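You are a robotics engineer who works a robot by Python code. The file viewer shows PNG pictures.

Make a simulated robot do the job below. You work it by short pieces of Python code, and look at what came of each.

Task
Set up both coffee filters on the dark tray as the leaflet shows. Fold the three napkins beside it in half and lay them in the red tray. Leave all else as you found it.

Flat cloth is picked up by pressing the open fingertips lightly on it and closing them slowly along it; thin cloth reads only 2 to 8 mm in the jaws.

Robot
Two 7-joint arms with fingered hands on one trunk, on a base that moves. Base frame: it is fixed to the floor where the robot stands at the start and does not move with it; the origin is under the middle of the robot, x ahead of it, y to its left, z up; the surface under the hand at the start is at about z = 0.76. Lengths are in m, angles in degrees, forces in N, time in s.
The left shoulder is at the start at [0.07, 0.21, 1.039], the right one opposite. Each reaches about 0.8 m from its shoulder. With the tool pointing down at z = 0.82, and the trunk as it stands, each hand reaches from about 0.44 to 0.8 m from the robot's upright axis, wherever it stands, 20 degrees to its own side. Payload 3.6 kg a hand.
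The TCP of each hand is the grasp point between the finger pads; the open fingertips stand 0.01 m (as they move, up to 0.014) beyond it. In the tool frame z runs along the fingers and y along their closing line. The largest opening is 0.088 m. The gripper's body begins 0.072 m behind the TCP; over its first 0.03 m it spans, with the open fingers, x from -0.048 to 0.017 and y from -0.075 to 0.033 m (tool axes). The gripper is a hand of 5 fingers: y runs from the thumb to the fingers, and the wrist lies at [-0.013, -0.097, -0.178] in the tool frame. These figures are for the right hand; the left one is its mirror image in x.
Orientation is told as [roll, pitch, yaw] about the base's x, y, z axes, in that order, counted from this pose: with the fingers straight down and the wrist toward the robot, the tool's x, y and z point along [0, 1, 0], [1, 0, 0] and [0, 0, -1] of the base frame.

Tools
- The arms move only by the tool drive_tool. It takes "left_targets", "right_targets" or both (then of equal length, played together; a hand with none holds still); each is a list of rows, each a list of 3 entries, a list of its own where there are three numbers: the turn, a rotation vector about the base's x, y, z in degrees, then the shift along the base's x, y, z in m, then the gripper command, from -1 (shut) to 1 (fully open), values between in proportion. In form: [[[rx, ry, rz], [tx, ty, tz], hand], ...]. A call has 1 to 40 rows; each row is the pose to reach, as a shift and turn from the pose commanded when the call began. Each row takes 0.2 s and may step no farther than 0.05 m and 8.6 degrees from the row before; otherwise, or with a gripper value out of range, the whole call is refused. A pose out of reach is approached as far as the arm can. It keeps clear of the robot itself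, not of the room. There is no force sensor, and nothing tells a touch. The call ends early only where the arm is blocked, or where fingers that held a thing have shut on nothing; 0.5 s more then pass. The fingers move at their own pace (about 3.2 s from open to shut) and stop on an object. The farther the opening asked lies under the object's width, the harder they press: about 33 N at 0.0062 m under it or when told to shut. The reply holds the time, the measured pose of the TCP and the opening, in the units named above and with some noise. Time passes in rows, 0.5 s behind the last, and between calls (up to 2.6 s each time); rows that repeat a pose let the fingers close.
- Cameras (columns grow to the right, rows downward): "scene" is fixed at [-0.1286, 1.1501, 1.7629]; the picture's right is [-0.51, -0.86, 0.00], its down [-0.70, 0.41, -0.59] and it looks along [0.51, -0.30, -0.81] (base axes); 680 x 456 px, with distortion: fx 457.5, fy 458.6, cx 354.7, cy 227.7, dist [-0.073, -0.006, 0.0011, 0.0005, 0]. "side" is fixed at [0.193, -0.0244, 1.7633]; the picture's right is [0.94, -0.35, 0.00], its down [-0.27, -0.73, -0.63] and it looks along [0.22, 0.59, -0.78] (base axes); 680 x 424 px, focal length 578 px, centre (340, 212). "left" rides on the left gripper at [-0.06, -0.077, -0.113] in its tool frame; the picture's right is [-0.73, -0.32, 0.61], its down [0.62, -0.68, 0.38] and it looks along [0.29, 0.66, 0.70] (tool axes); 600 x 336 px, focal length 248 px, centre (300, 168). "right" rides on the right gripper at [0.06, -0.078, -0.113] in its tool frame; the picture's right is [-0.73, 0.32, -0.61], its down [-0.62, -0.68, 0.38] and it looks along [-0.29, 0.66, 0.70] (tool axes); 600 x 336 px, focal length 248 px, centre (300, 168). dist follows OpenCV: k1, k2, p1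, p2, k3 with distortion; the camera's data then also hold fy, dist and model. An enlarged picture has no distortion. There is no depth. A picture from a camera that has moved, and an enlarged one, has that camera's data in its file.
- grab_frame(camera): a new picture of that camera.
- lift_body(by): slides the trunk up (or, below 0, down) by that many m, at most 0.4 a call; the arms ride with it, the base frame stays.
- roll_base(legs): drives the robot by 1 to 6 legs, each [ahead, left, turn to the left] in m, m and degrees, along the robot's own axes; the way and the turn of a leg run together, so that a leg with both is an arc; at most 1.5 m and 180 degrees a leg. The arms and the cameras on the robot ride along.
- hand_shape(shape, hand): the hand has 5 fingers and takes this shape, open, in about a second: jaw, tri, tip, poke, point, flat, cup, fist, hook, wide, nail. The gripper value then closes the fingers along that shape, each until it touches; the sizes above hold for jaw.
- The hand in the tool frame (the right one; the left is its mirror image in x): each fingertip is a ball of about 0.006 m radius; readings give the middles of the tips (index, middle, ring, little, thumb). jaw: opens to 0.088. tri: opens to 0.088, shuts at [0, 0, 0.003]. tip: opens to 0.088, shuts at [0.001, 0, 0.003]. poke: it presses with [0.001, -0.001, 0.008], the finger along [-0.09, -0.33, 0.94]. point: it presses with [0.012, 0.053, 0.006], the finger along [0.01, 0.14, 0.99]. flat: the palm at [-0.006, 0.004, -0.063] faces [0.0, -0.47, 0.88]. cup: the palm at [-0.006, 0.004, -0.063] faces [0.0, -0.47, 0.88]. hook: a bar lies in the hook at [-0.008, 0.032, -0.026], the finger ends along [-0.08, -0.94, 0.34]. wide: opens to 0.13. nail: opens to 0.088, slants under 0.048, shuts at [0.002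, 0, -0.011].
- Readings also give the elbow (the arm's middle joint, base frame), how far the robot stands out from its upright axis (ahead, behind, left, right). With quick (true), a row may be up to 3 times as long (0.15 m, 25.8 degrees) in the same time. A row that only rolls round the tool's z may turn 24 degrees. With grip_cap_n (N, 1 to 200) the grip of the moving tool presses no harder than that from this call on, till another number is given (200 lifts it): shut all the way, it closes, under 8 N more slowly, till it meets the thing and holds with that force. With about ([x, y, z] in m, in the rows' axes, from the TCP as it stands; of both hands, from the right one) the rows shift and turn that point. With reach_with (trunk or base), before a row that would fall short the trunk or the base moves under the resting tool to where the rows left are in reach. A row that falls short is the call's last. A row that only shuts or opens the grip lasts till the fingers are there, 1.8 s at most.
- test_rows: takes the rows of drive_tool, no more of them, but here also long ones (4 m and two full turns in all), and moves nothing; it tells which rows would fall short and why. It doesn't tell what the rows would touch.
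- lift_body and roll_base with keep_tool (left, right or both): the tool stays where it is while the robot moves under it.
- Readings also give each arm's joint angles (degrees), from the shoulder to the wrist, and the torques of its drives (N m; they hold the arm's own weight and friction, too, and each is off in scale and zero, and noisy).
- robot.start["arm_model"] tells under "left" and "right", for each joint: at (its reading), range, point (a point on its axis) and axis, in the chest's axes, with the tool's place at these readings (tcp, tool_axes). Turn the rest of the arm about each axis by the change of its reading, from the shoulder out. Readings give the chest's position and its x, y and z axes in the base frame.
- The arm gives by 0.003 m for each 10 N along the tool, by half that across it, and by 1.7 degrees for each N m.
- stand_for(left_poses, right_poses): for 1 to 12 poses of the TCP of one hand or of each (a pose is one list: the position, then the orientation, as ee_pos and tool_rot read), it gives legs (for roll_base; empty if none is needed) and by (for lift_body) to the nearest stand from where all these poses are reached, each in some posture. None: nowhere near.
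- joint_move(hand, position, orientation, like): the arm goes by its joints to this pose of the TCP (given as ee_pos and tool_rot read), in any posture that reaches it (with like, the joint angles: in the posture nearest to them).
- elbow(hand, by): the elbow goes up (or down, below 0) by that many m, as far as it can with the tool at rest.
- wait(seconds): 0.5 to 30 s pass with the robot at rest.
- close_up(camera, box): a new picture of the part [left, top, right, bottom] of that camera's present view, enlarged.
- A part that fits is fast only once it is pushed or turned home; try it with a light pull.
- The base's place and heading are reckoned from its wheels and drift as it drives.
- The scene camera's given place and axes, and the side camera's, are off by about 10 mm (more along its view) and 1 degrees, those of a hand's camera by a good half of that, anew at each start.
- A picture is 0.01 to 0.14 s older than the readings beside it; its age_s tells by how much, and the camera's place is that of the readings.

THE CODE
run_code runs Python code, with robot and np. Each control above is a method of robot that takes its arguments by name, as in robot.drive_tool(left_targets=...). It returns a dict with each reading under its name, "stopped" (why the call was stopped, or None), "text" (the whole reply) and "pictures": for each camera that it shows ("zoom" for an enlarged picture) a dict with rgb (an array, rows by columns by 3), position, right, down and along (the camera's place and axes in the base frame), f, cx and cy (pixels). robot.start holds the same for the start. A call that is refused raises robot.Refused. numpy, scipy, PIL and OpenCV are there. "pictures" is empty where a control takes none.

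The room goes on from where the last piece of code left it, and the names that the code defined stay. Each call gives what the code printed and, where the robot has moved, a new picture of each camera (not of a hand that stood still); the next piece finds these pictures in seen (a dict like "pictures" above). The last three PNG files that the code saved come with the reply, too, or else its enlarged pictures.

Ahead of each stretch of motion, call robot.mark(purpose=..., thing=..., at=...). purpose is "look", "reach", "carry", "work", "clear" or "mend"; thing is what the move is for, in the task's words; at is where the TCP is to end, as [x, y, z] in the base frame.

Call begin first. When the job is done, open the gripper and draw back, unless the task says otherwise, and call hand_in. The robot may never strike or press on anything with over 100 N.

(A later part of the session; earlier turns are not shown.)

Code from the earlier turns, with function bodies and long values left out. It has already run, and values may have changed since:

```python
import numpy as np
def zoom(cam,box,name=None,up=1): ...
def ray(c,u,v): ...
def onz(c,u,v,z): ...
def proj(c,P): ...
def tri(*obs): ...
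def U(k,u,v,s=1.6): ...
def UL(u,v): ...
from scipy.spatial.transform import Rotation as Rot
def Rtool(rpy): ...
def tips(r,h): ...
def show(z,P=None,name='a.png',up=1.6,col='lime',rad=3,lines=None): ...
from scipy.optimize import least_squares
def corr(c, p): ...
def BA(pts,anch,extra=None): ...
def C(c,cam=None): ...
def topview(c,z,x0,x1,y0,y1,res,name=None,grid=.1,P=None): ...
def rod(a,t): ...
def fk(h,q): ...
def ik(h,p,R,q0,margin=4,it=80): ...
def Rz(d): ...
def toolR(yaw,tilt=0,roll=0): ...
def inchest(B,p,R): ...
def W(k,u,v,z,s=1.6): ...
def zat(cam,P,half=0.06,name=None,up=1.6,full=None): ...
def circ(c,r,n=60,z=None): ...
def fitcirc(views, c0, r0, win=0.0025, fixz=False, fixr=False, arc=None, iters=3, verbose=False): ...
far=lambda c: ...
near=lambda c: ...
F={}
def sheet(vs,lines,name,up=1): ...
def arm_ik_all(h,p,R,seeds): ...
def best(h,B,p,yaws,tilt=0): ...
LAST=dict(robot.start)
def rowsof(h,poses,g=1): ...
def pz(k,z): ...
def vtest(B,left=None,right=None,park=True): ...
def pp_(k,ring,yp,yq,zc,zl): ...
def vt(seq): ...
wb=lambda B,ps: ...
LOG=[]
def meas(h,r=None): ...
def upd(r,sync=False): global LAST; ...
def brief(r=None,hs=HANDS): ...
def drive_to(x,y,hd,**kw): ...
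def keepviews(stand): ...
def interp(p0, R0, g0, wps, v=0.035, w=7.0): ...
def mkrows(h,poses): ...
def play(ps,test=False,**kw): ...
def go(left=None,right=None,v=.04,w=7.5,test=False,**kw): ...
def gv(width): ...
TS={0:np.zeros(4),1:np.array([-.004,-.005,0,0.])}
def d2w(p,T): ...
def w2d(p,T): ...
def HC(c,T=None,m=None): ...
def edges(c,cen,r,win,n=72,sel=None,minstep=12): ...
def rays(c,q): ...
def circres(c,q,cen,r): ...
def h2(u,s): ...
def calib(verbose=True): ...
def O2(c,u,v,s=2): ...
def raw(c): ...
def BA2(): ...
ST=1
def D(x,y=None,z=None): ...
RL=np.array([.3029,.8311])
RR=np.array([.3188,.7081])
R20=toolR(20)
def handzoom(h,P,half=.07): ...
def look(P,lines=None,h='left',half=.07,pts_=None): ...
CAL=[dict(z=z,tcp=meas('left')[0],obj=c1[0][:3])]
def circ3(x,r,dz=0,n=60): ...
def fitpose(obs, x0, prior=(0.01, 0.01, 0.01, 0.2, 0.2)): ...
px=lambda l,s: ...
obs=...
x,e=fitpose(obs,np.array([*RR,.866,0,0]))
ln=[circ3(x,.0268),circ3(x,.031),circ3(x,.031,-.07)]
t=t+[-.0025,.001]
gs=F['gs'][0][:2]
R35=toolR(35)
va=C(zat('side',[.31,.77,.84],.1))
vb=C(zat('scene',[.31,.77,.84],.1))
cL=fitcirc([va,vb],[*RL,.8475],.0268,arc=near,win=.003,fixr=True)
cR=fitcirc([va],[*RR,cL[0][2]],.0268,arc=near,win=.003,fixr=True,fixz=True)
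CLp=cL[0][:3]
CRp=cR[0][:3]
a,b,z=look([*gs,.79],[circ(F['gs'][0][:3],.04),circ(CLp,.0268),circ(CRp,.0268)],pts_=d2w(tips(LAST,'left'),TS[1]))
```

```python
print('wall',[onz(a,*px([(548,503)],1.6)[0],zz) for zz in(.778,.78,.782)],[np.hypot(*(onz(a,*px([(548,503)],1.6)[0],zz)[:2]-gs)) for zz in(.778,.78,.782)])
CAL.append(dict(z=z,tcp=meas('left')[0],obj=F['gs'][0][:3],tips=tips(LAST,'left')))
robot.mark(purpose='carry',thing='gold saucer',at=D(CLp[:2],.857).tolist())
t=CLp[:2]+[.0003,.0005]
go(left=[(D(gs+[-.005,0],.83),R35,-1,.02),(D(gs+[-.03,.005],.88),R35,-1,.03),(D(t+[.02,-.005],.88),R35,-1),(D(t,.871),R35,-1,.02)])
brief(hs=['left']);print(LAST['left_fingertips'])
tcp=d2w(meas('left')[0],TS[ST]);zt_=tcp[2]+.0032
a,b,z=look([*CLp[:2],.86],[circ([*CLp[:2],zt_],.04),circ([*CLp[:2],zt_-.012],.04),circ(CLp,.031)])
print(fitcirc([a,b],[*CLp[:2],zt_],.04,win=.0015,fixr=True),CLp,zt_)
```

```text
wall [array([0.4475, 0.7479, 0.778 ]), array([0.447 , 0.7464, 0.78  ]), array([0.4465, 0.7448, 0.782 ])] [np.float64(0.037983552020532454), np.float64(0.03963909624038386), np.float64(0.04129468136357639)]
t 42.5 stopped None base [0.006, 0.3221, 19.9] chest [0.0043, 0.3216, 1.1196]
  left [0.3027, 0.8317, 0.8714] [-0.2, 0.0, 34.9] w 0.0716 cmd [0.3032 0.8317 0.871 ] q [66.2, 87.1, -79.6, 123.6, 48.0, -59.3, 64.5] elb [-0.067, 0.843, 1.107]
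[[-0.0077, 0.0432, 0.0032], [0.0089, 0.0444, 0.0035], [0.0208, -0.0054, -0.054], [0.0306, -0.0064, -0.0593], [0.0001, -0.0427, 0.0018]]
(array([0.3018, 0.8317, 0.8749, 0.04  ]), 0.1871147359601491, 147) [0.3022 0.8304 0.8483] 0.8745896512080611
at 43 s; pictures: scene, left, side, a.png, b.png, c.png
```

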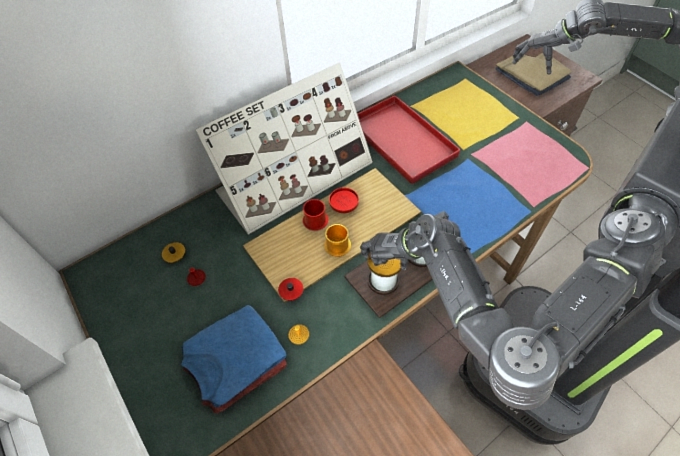

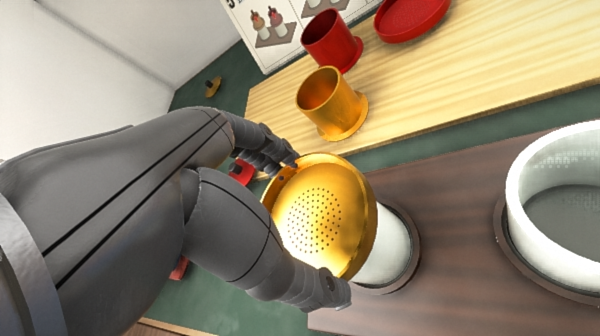

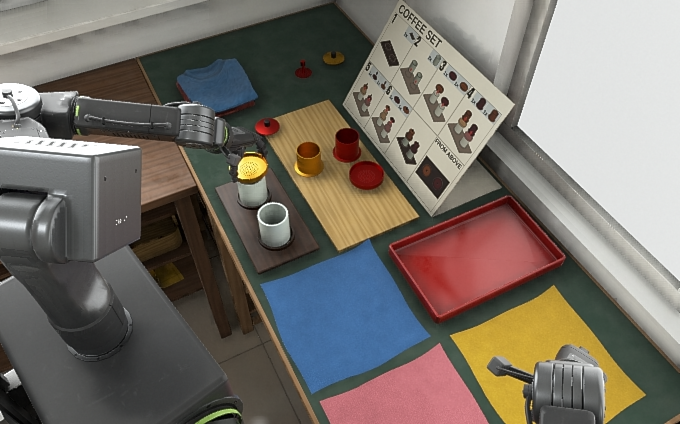

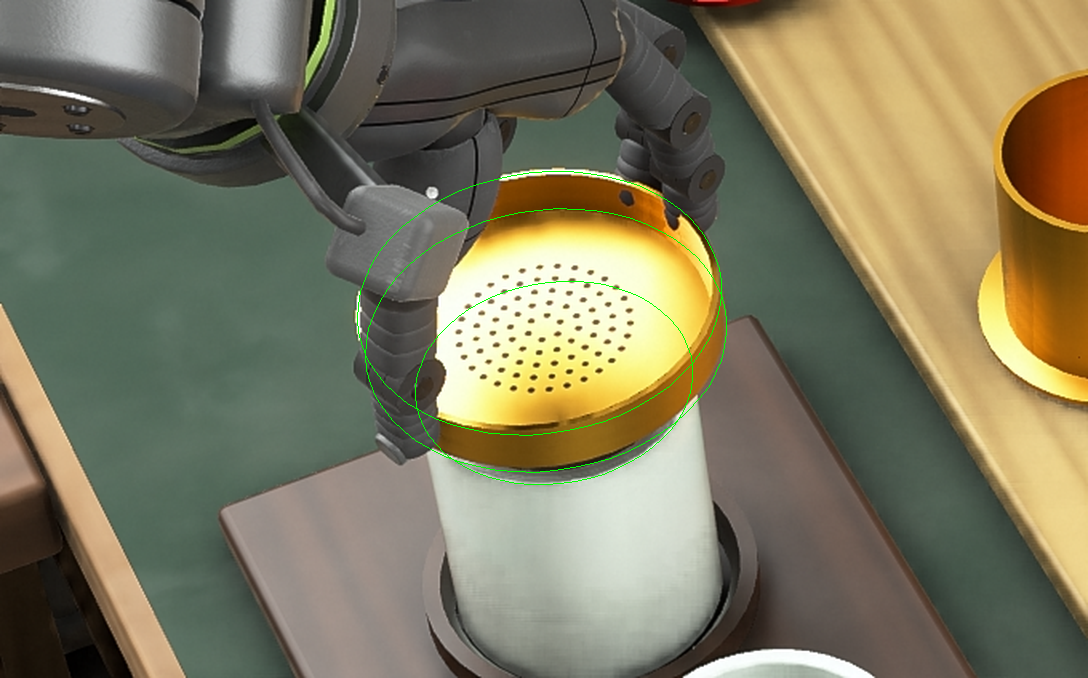

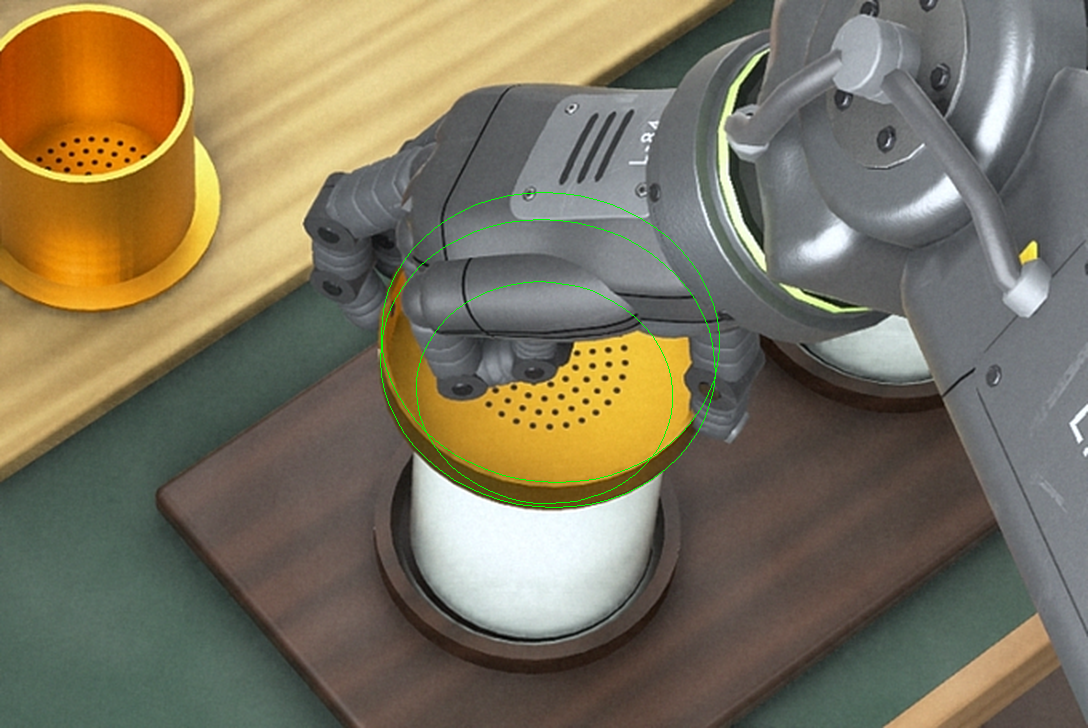

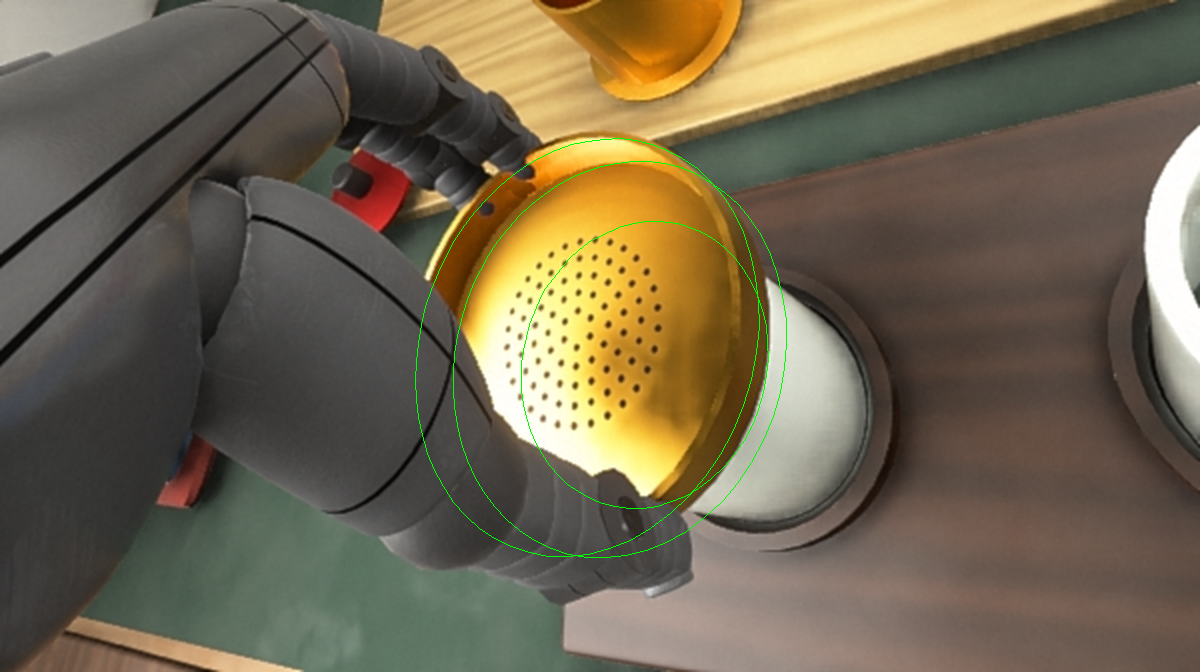

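```python
t=t+[.0004,-.0012]
go(left=[(D(t,.864),R35,-1,.008),(D(t,.8552),R35,-1,.005),(D(t,.8552),R35,-1)])
brief(hs=['left'])
robot.mark(purpose='clear',thing='gold saucer',at=D(t,.89).tolist())
go(left=[(D(t,.8552),R35,1),(D(t,.89),R35,1,.018)])
print(LAST['left_fingertips'])
rs=F['rs'][0][:2]
robot.mark(purpose='reach',thing='red saucer',at=D(rs,.787).tolist())
go(left=[(D(rs+[-.06,-.005],.88),R35,1),(D(rs+[.0003,.0005],.835),R35,1,.035),(D(rs+[.0003,.0005],.812),R35,1,.025)])
brief(hs=['left']);print(LAST['left_fingertips'])
va=C(zat('side',[.31,.77,.84],.1));vb=C(zat('scene',[.31,.77,.84],.1))
sL=fitcirc([va,vb],[*CLp[:2],.859],.04,win=.002,fixr=True,arc=far);print(sL)
a,b,z=look([*rs,.80],[circ(F['rs'][0][:3],.04)],pts_=d2w(tips(LAST,'left'),TS[1]))
sheet([va,vb],[circ(sL[0][:3],.04)],'b.png')
```

```text
t 43.4 stopped None base [0.006, 0.3221, 19.9] chest [0.0044, 0.3214, 1.1197]
  left [0.3033, 0.8304, 0.8571] [-0.2, 0.0, 35.0] w 0.0716 cmd [0.3037 0.8305 0.8552] q [64.6, 86.3, -80.5, 123.0, 45.5, -58.0, 66.3] elb [-0.064, 0.844, 1.103]
[[-0.0077, 0.0497, 0.002], [0.0078, 0.0502, 0.0029], [0.0215, -0.0058, -0.0458], [0.0296, -0.007, -0.0517], [-0.0005, -0.0506, 0.0007]]
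t 49.1 stopped None base [0.006, 0.3221, 19.9] chest [0.0057, 0.3214, 1.1195]
  left [0.5606, 0.7976, 0.8123] [-0.1, 0.1, 35.0] w 0.0823 cmd [0.5606 0.7983 0.812 ] q [71.7, 35.4, -81.5, 65.5, 47.2, -57.4, 56.0] elb [0.183, 0.774, 1.04]
[[-0.0077, 0.0497, 0.002], [0.0078, 0.0502, 0.0029], [0.0215, -0.0058, -0.0458], [0.0296, -0.007, -0.0517], [-0.0005, -0.0506, 0.0007]]
(array([0.3033, 0.8296, 0.8597, 0.04  ]), 0.08955401182045991, 94)
at 49 s; pictures: scene, left, side, a.png, c.png, b.png
```

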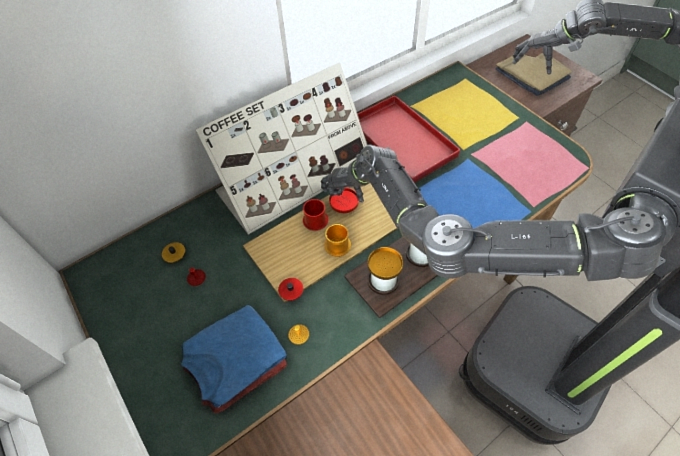

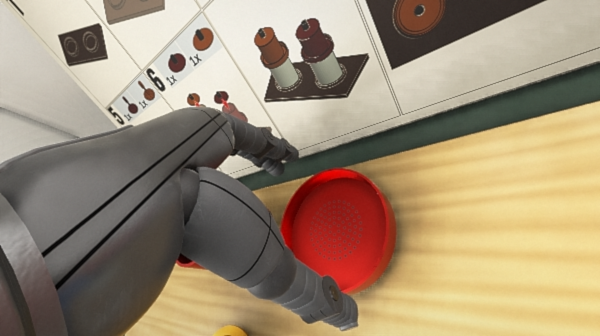

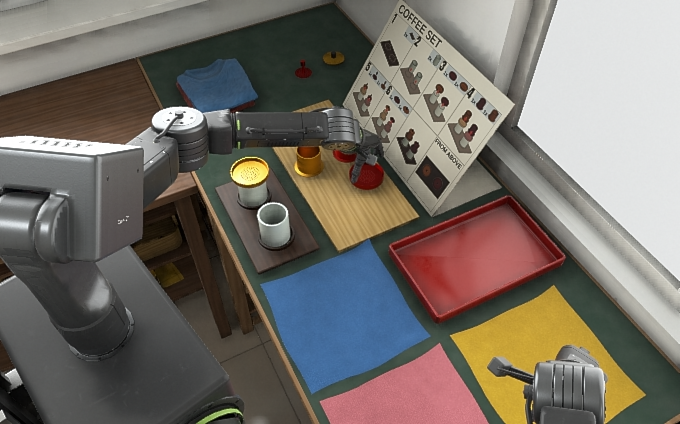

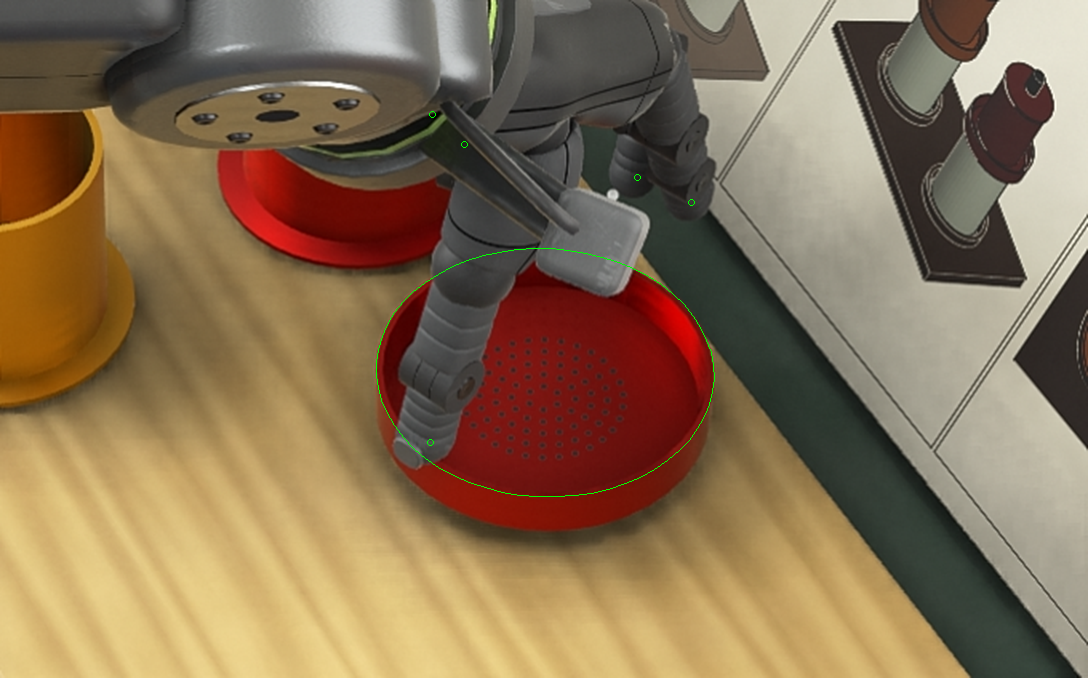

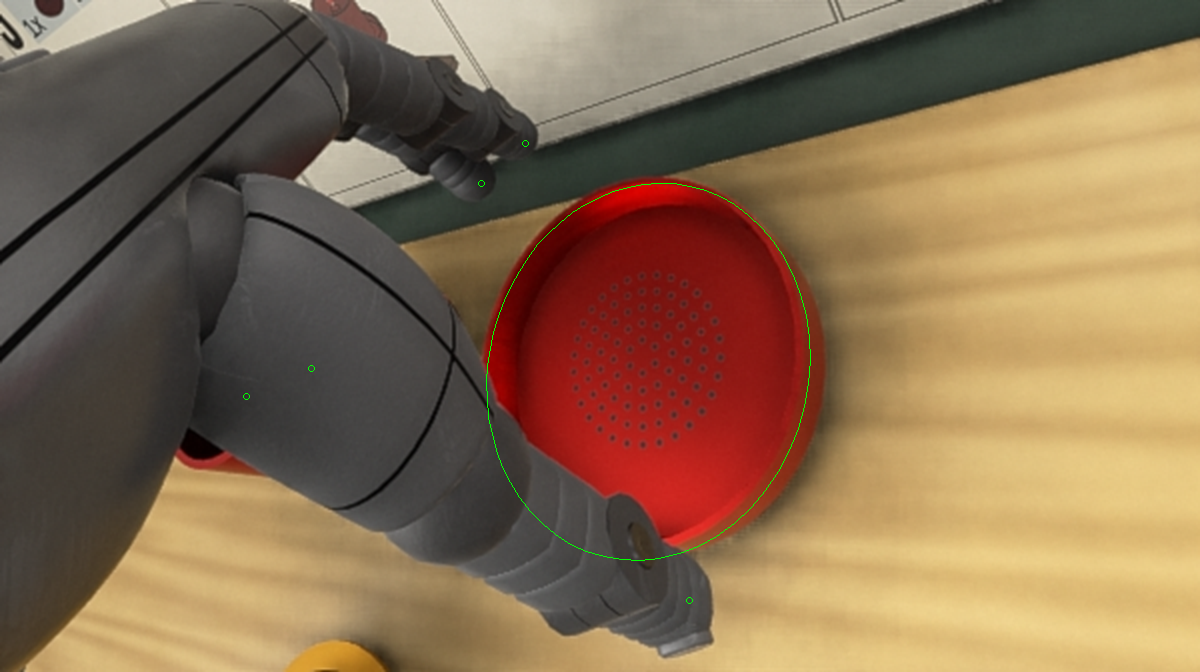

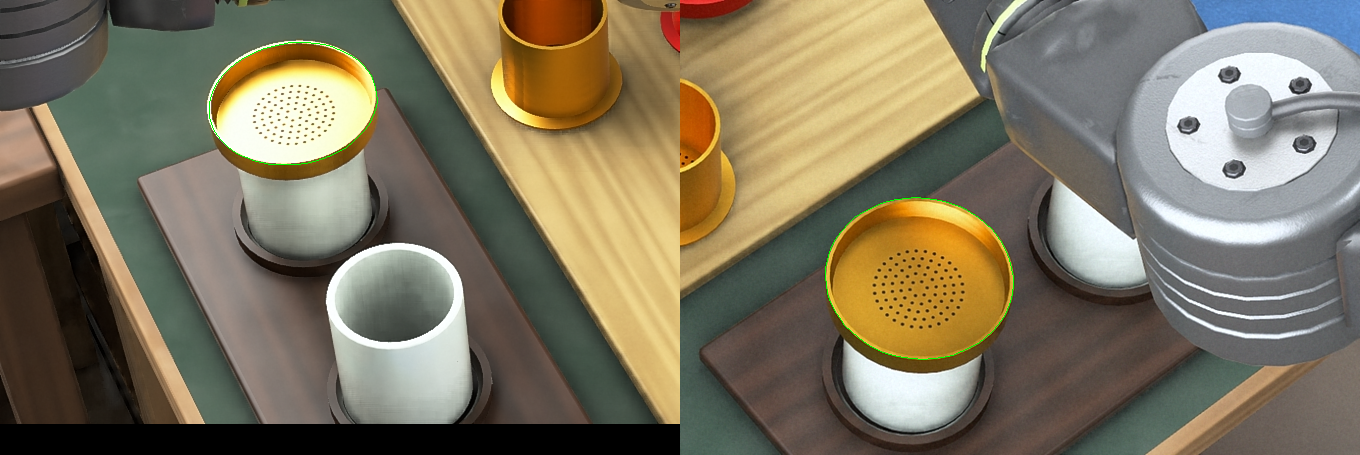

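```python
CAL.append(dict(z=z,tcp=meas('left')[0],obj=F['rs'][0][:3],tips=tips(LAST,'left')))
g_=rs+[.0003,.0005]
go(left=[(D(g_,.80),R35,1,.02),(D(g_,.7872),R35,1,.008),(D(g_,.7872),R35,1),(D(g_,.7872),R35,-1)],grip_cap_n=10)
brief(hs=['left']);print(LAST['left_fingertips'])
assert .068<LAST['left_gripper_width']<.082
robot.mark(purpose='carry',thing='red saucer',at=D(CRp[:2],.857).tolist())
t=CRp[:2]+[.0005,-.0003]
go(left=[(D(rs+[-.005,-.003],.82),R35,-1,.017),(D(rs+[-.07,-.03],.875),R35,-1,.035),(D(t+[.03,.005],.88),R35,-1),(D(t,.871),R35,-1,.02)])
brief(hs=['left']);print(LAST['left_fingertips'])
tcp=d2w(meas('left')[0],TS[ST]);zt_=tcp[2]+.0032
a,b,z=look([*CRp[:2],.86],[circ([*CRp[:2],zt_],.04),circ([*CRp[:2],zt_-.011],.04),circ(CRp,.031)])
print(fitcirc([a,b],[*CRp[:2],zt_],.04,win=.0015,fixr=True),CRp,zt_)
```

```text
t 51.6 stopped None base [0.006, 0.3221, 19.9] chest [0.0058, 0.3213, 1.1195]
  left [0.5605, 0.7977, 0.7875] [-0.1, 0.0, 35.0] w 0.0739 cmd [0.5606 0.7983 0.7872] q [69.3, 34.1, -81.6, 62.9, 45.6, -54.6, 56.5] elb [0.1851, 0.768, 1.028]
[[-0.0064, 0.0442, 0.0033], [0.0087, 0.0446, 0.0026], [0.0205, -0.0061, -0.0516], [0.0299, -0.0063, -0.0548], [-0.0002, -0.0415, 0.0033]]
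t 54.4 stopped None base [0.006, 0.3221, 19.9] chest [0.0045, 0.3213, 1.1189]
  left [0.319, 0.7087, 0.8717] [-0.2, -0.1, 35.0] w 0.0739 cmd [0.3192 0.7088 0.871 ] q [72.2, 72.9, -86.8, 137.4, 39.0, -79.5, 85.6] elb [0.006, 0.848, 1.085]
[[-0.0064, 0.0442, 0.0033], [0.0087, 0.0446, 0.0026], [0.021, -0.0055, -0.0548], [0.0309, -0.0051, -0.0597], [-0.0002, -0.0415, 0.0033]]
(array([0.319 , 0.7084, 0.8737, 0.0398]), 0.20171141266122838, 142) [0.3177 0.7082 0.8483] 0.8748896512080612
at 54 s; pictures: scene, left, side, a.png, b.png, c.png
```

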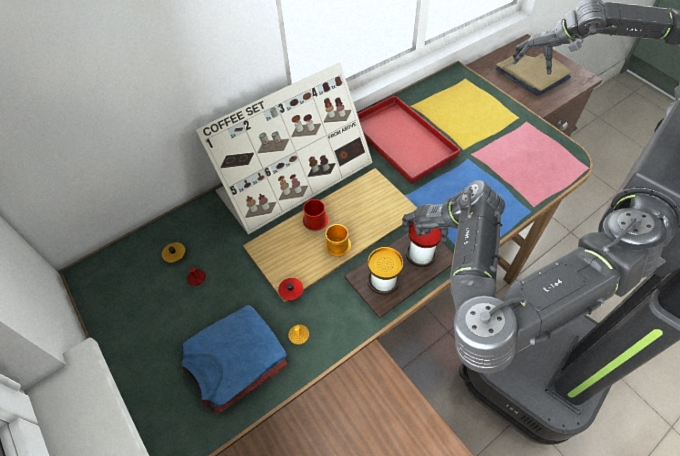

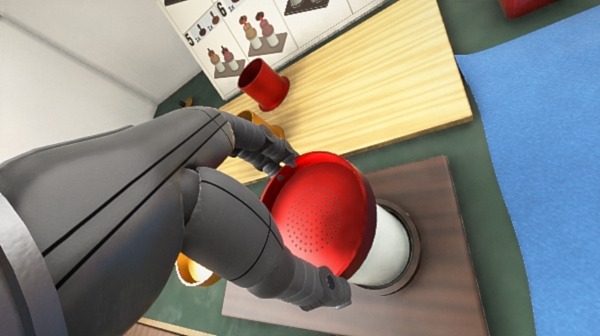

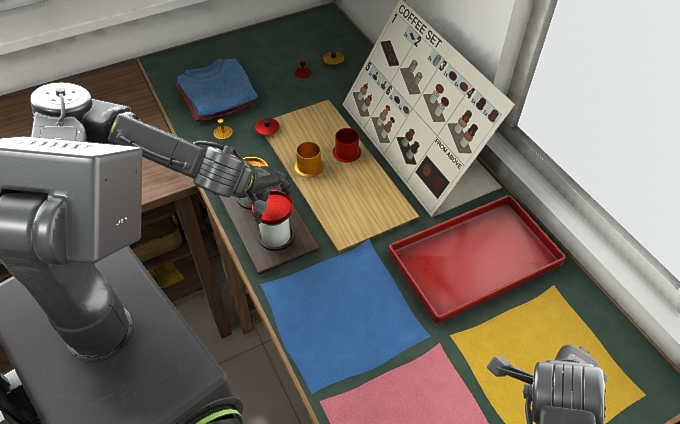

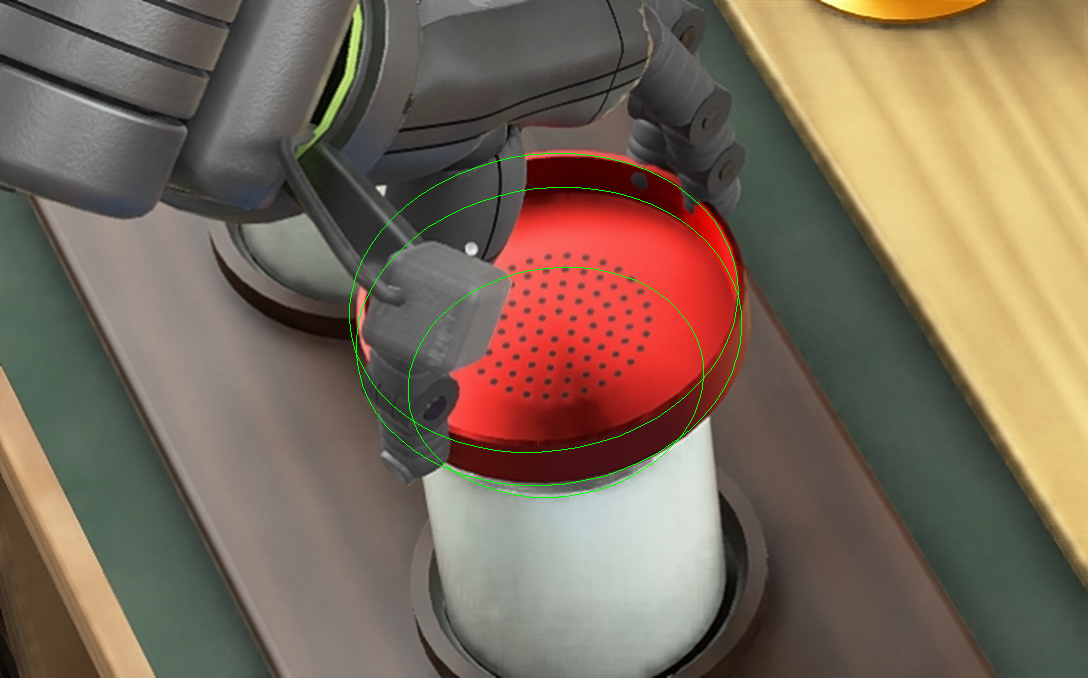

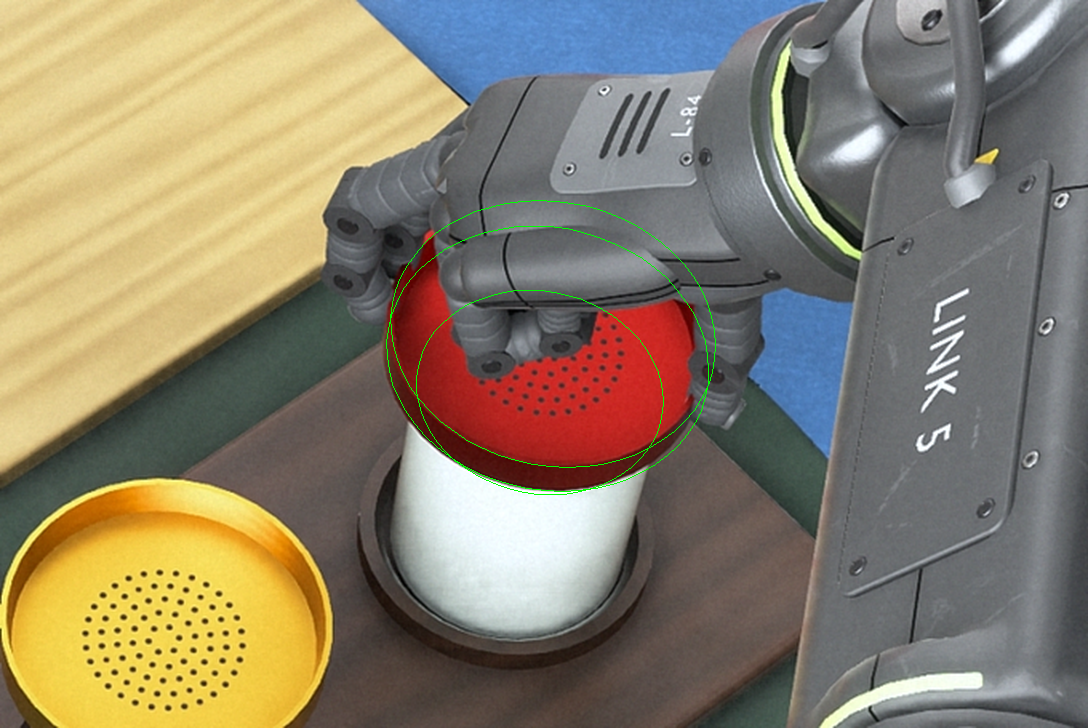

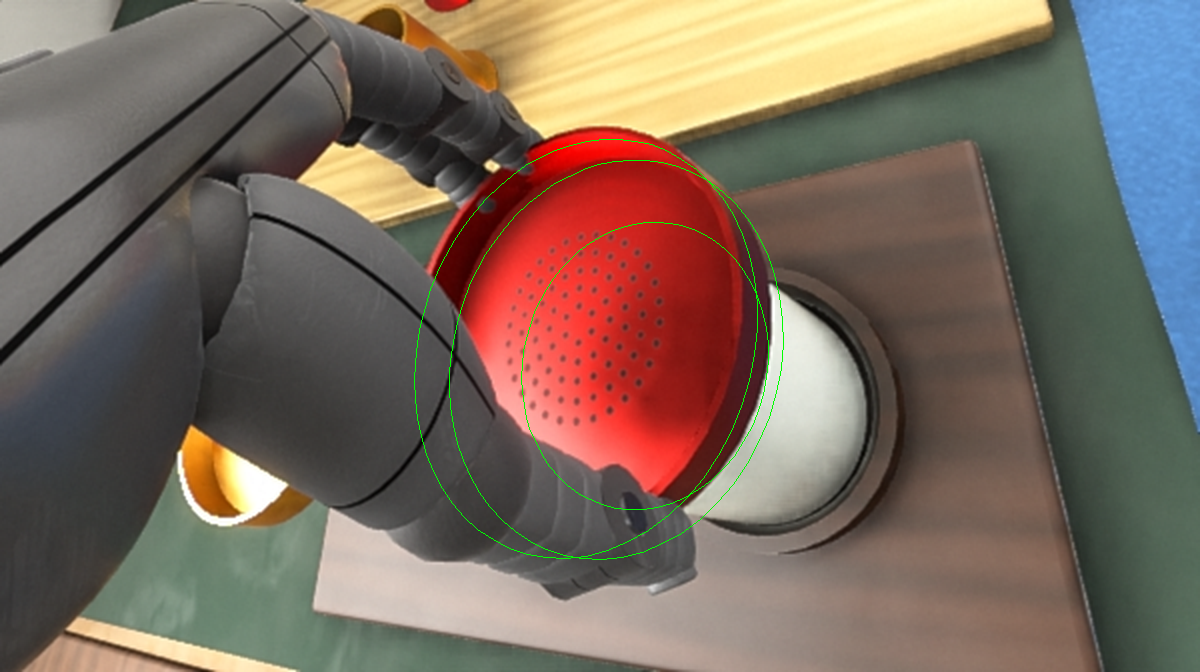

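```python
t=t+[-.0015,-.0005]
go(left=[(D(t,.864),R35,-1,.008),(D(t,.8556),R35,-1,.005),(D(t,.8556),R35,-1)])
brief(hs=['left'])
robot.mark(purpose='clear',thing='red saucer',at=D(t,.885).tolist())
gc=F['gch'][0][:2];R15=toolR(15)
go(left=[(D(t,.8556),R35,1),(D(t,.875),R35,1,.018),(D(t+[.005,.005],.89),toolR(28),1)])
robot.mark(purpose='reach',thing='gold chamber',at=D(gc,.814).tolist())
go(left=[(D(gc+[-.03,-.04],.89),R20,gv(.078)),(D(gc,.85),R20,gv(.074),.03)])
brief(hs=['left']);print(LAST['left_fingertips'])
va=C(zat('side',[.31,.77,.84],.1));vb=C(zat('scene',[.31,.77,.84],.1))
sR=fitcirc([va,vb],[*CRp[:2],.8597],.04,win=.002,fixr=True,arc=far);print(sR)
sL=fitcirc([va],sL[0][:3],.04,win=.002,fixr=True,fixz=True,arc=far);print(sL)
a,b,z=look([*gc,.82],[circ(F['gch'][0][:3],.0258),circ(F['gch'][0][:3],.0279)],pts_=d2w(tips(LAST,'left'),TS[1]))
sheet([va,vb],[circ(sL[0][:3],.04),circ(sR[0][:3],.04)],'b.png')
```

```text
t 55.5 stopped None base [0.006, 0.3221, 19.9] chest [0.0046, 0.3212, 1.119]
  left [0.3175, 0.7078, 0.8569] [-0.2, 0.0, 35.0] w 0.0739 cmd [0.3177 0.7083 0.8556] q [70.2, 72.5, -87.9, 136.8, 36.3, -78.4, 86.6] elb [0.006, 0.848, 1.079]
t 60.6 stopped None base [0.006, 0.3221, 19.9] chest [0.0051, 0.3217, 1.119]
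  left [0.4478, 0.8789, 0.8504] [0.1, 0.1, 20.1] w 0.0729 cmd [0.4488 0.8791 0.85  ] q [75.1, 62.3, -85.1, 84.7, 65.4, -47.7, 31.1] elb [0.062, 0.841, 1.078]
[[-0.0067, 0.0432, 0.0025], [0.0068, 0.0424, 0.0029], [0.0203, -0.0055, -0.0471], [0.0302, -0.007, -0.0517], [0.0001, -0.0438, 0.0027]]
(array([0.3163, 0.7074, 0.8606, 0.04  ]), 0.08449679189517433, 98)
(array([0.3035, 0.8298, 0.8597, 0.04  ]), 0.20384364108286257, 43)
at 61 s; pictures: scene, left, side, a.png, c.png, b.png
```

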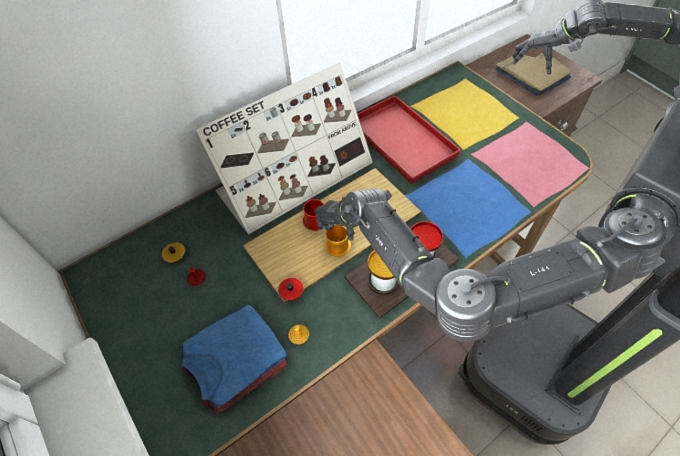

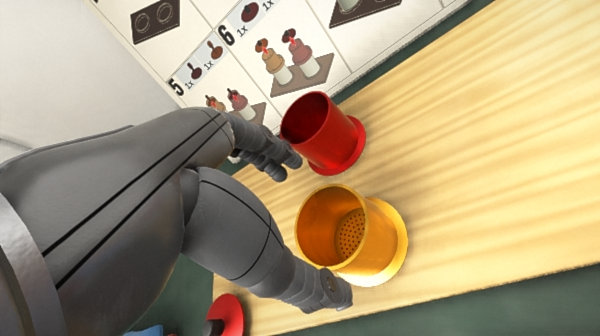

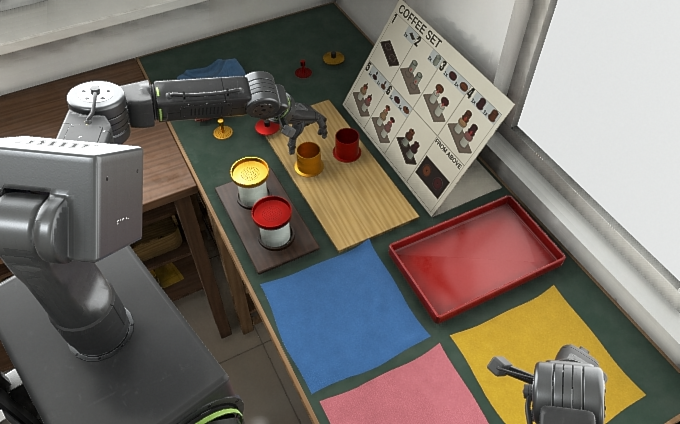

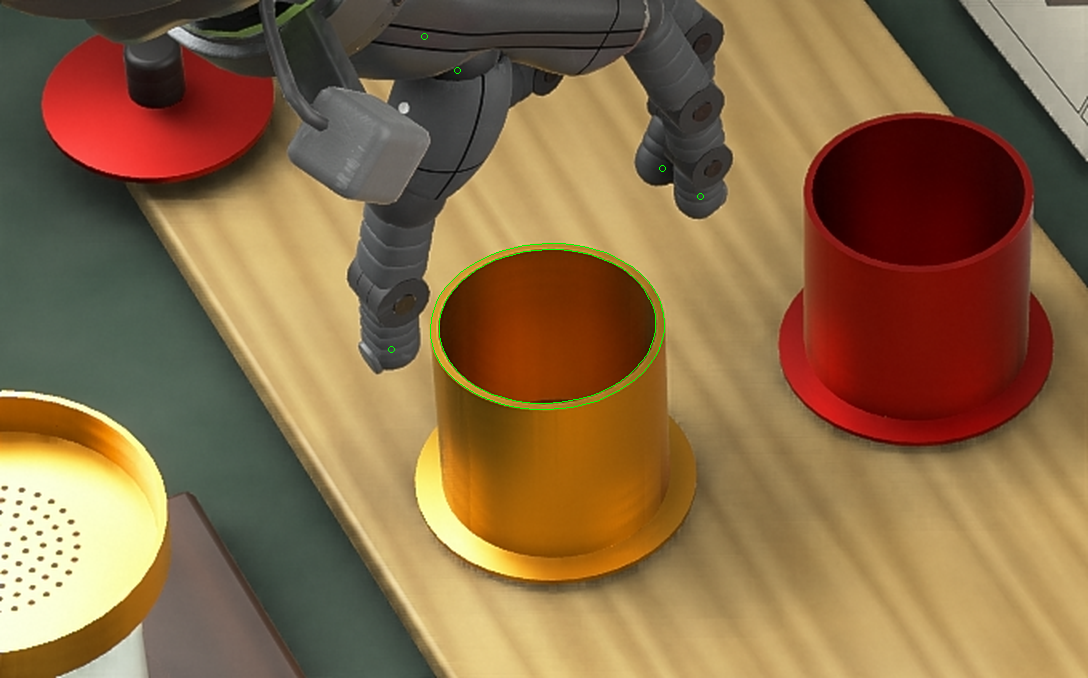

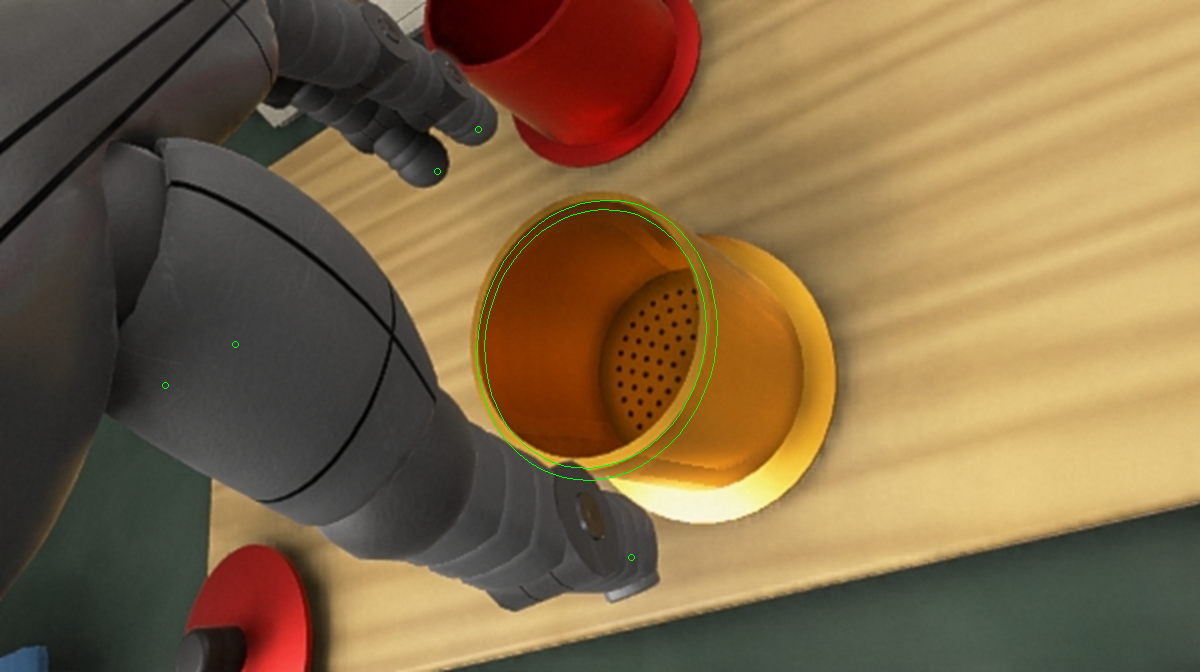

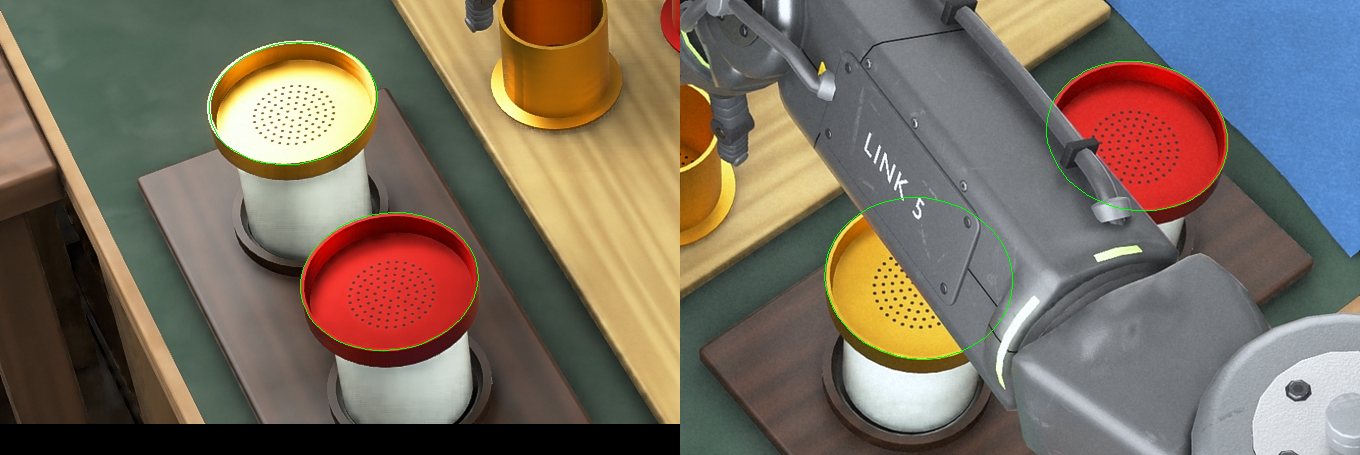

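```python
CAL.append(dict(z=z,tcp=meas('left')[0],obj=F['gch'][0][:3],tips=tips(LAST,'left')))
SLp=np.array([.3033,.8297,.8598]);SRp=sR[0][:3]
g_=gc+[.0008,.0008]
go(left=[(D(g_,.815),R20,gv(.07),.018),(D(g_,.815),R20,gv(.07)),(D(g_,.815),R20,-1)],grip_cap_n=10)
brief(hs=['left']);print(LAST['left_fingertips'])
assert .046<LAST['left_gripper_width']<.064
robot.mark(purpose='carry',thing='gold chamber',at=D(SLp[:2],.894).tolist())
t=SLp[:2]+[.0008,.0008]
go(left=[(D(gc+[-.003,0],.85),R20,-1,.018),(D(gc+[-.03,-.01],.92),R20,-1,.035),(D(t+[.02,.007],.92),R20,-1),(D(t,.909),R20,-1,.02)])
brief(hs=['left']);print(LAST['left_fingertips'])
tcp=d2w(meas('left')[0],TS[ST]);zt_=tcp[2]+.0118
a,b,z=look([*SLp[:2],.89],[circ([*SLp[:2],zt_],.0258),circ([*SLp[:2],zt_-.052],.0342),circ(SLp,.04)])
print(fitcirc([a,b],[*SLp[:2],zt_-.052],.0342,win=.002,fixr=True,arc=near),SLp,zt_)
print(fitcirc([a],[*SLp[:2],zt_],.0258,win=.002,fixr=True,fixz=True,arc=near),SLp,zt_)
```

```text
t 63.1 stopped None base [0.006, 0.3221, 19.9] chest [0.0051, 0.3217, 1.119]
  left [0.4492, 0.8797, 0.8153] [0.1, 0.0, 20.2] w 0.0493 cmd [0.4496 0.8799 0.815 ] q [71.2, 60.5, -85.6, 81.7, 63.2, -43.5, 32.1] elb [0.068, 0.837, 1.064]
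[[-0.0084, 0.0315, 0.0022], [0.0078, 0.0302, 0.0031], [0.021, -0.0061, -0.05], [0.0297, -0.007, -0.0547], [-0.0004, -0.0311, 0.0028]]
t 65.6 stopped None base [0.006, 0.3221, 19.9] chest [0.0043, 0.3216, 1.1201]
  left [0.3043, 0.8313, 0.9094] [0.2, 0.0, 20.2] w 0.0493 cmd [0.3049 0.8314 0.909 ] q [75.9, 90.3, -82.3, 122.0, 63.2, -54.3, 40.8] elb [-0.082, 0.84, 1.117]
[[-0.0084, 0.0315, 0.0022], [0.0078, 0.0302, 0.0031], [0.0216, -0.0051, -0.0539], [0.0302, -0.0049, -0.0594], [-0.0013, -0.0316, 0.003]]
(array([0.3046, 0.8294, 0.8673, 0.0342]), 0.12168107273885856, 90) [0.3033 0.8297 0.8598] 0.9211896512080612
(array([0.3043, 0.8286, 0.9212, 0.0258]), 0.051790194437014575, 47) [0.3033 0.8297 0.8598] 0.9211896512080612
at 66 s; pictures: scene, left, side, a.png, b.png, c.png
```

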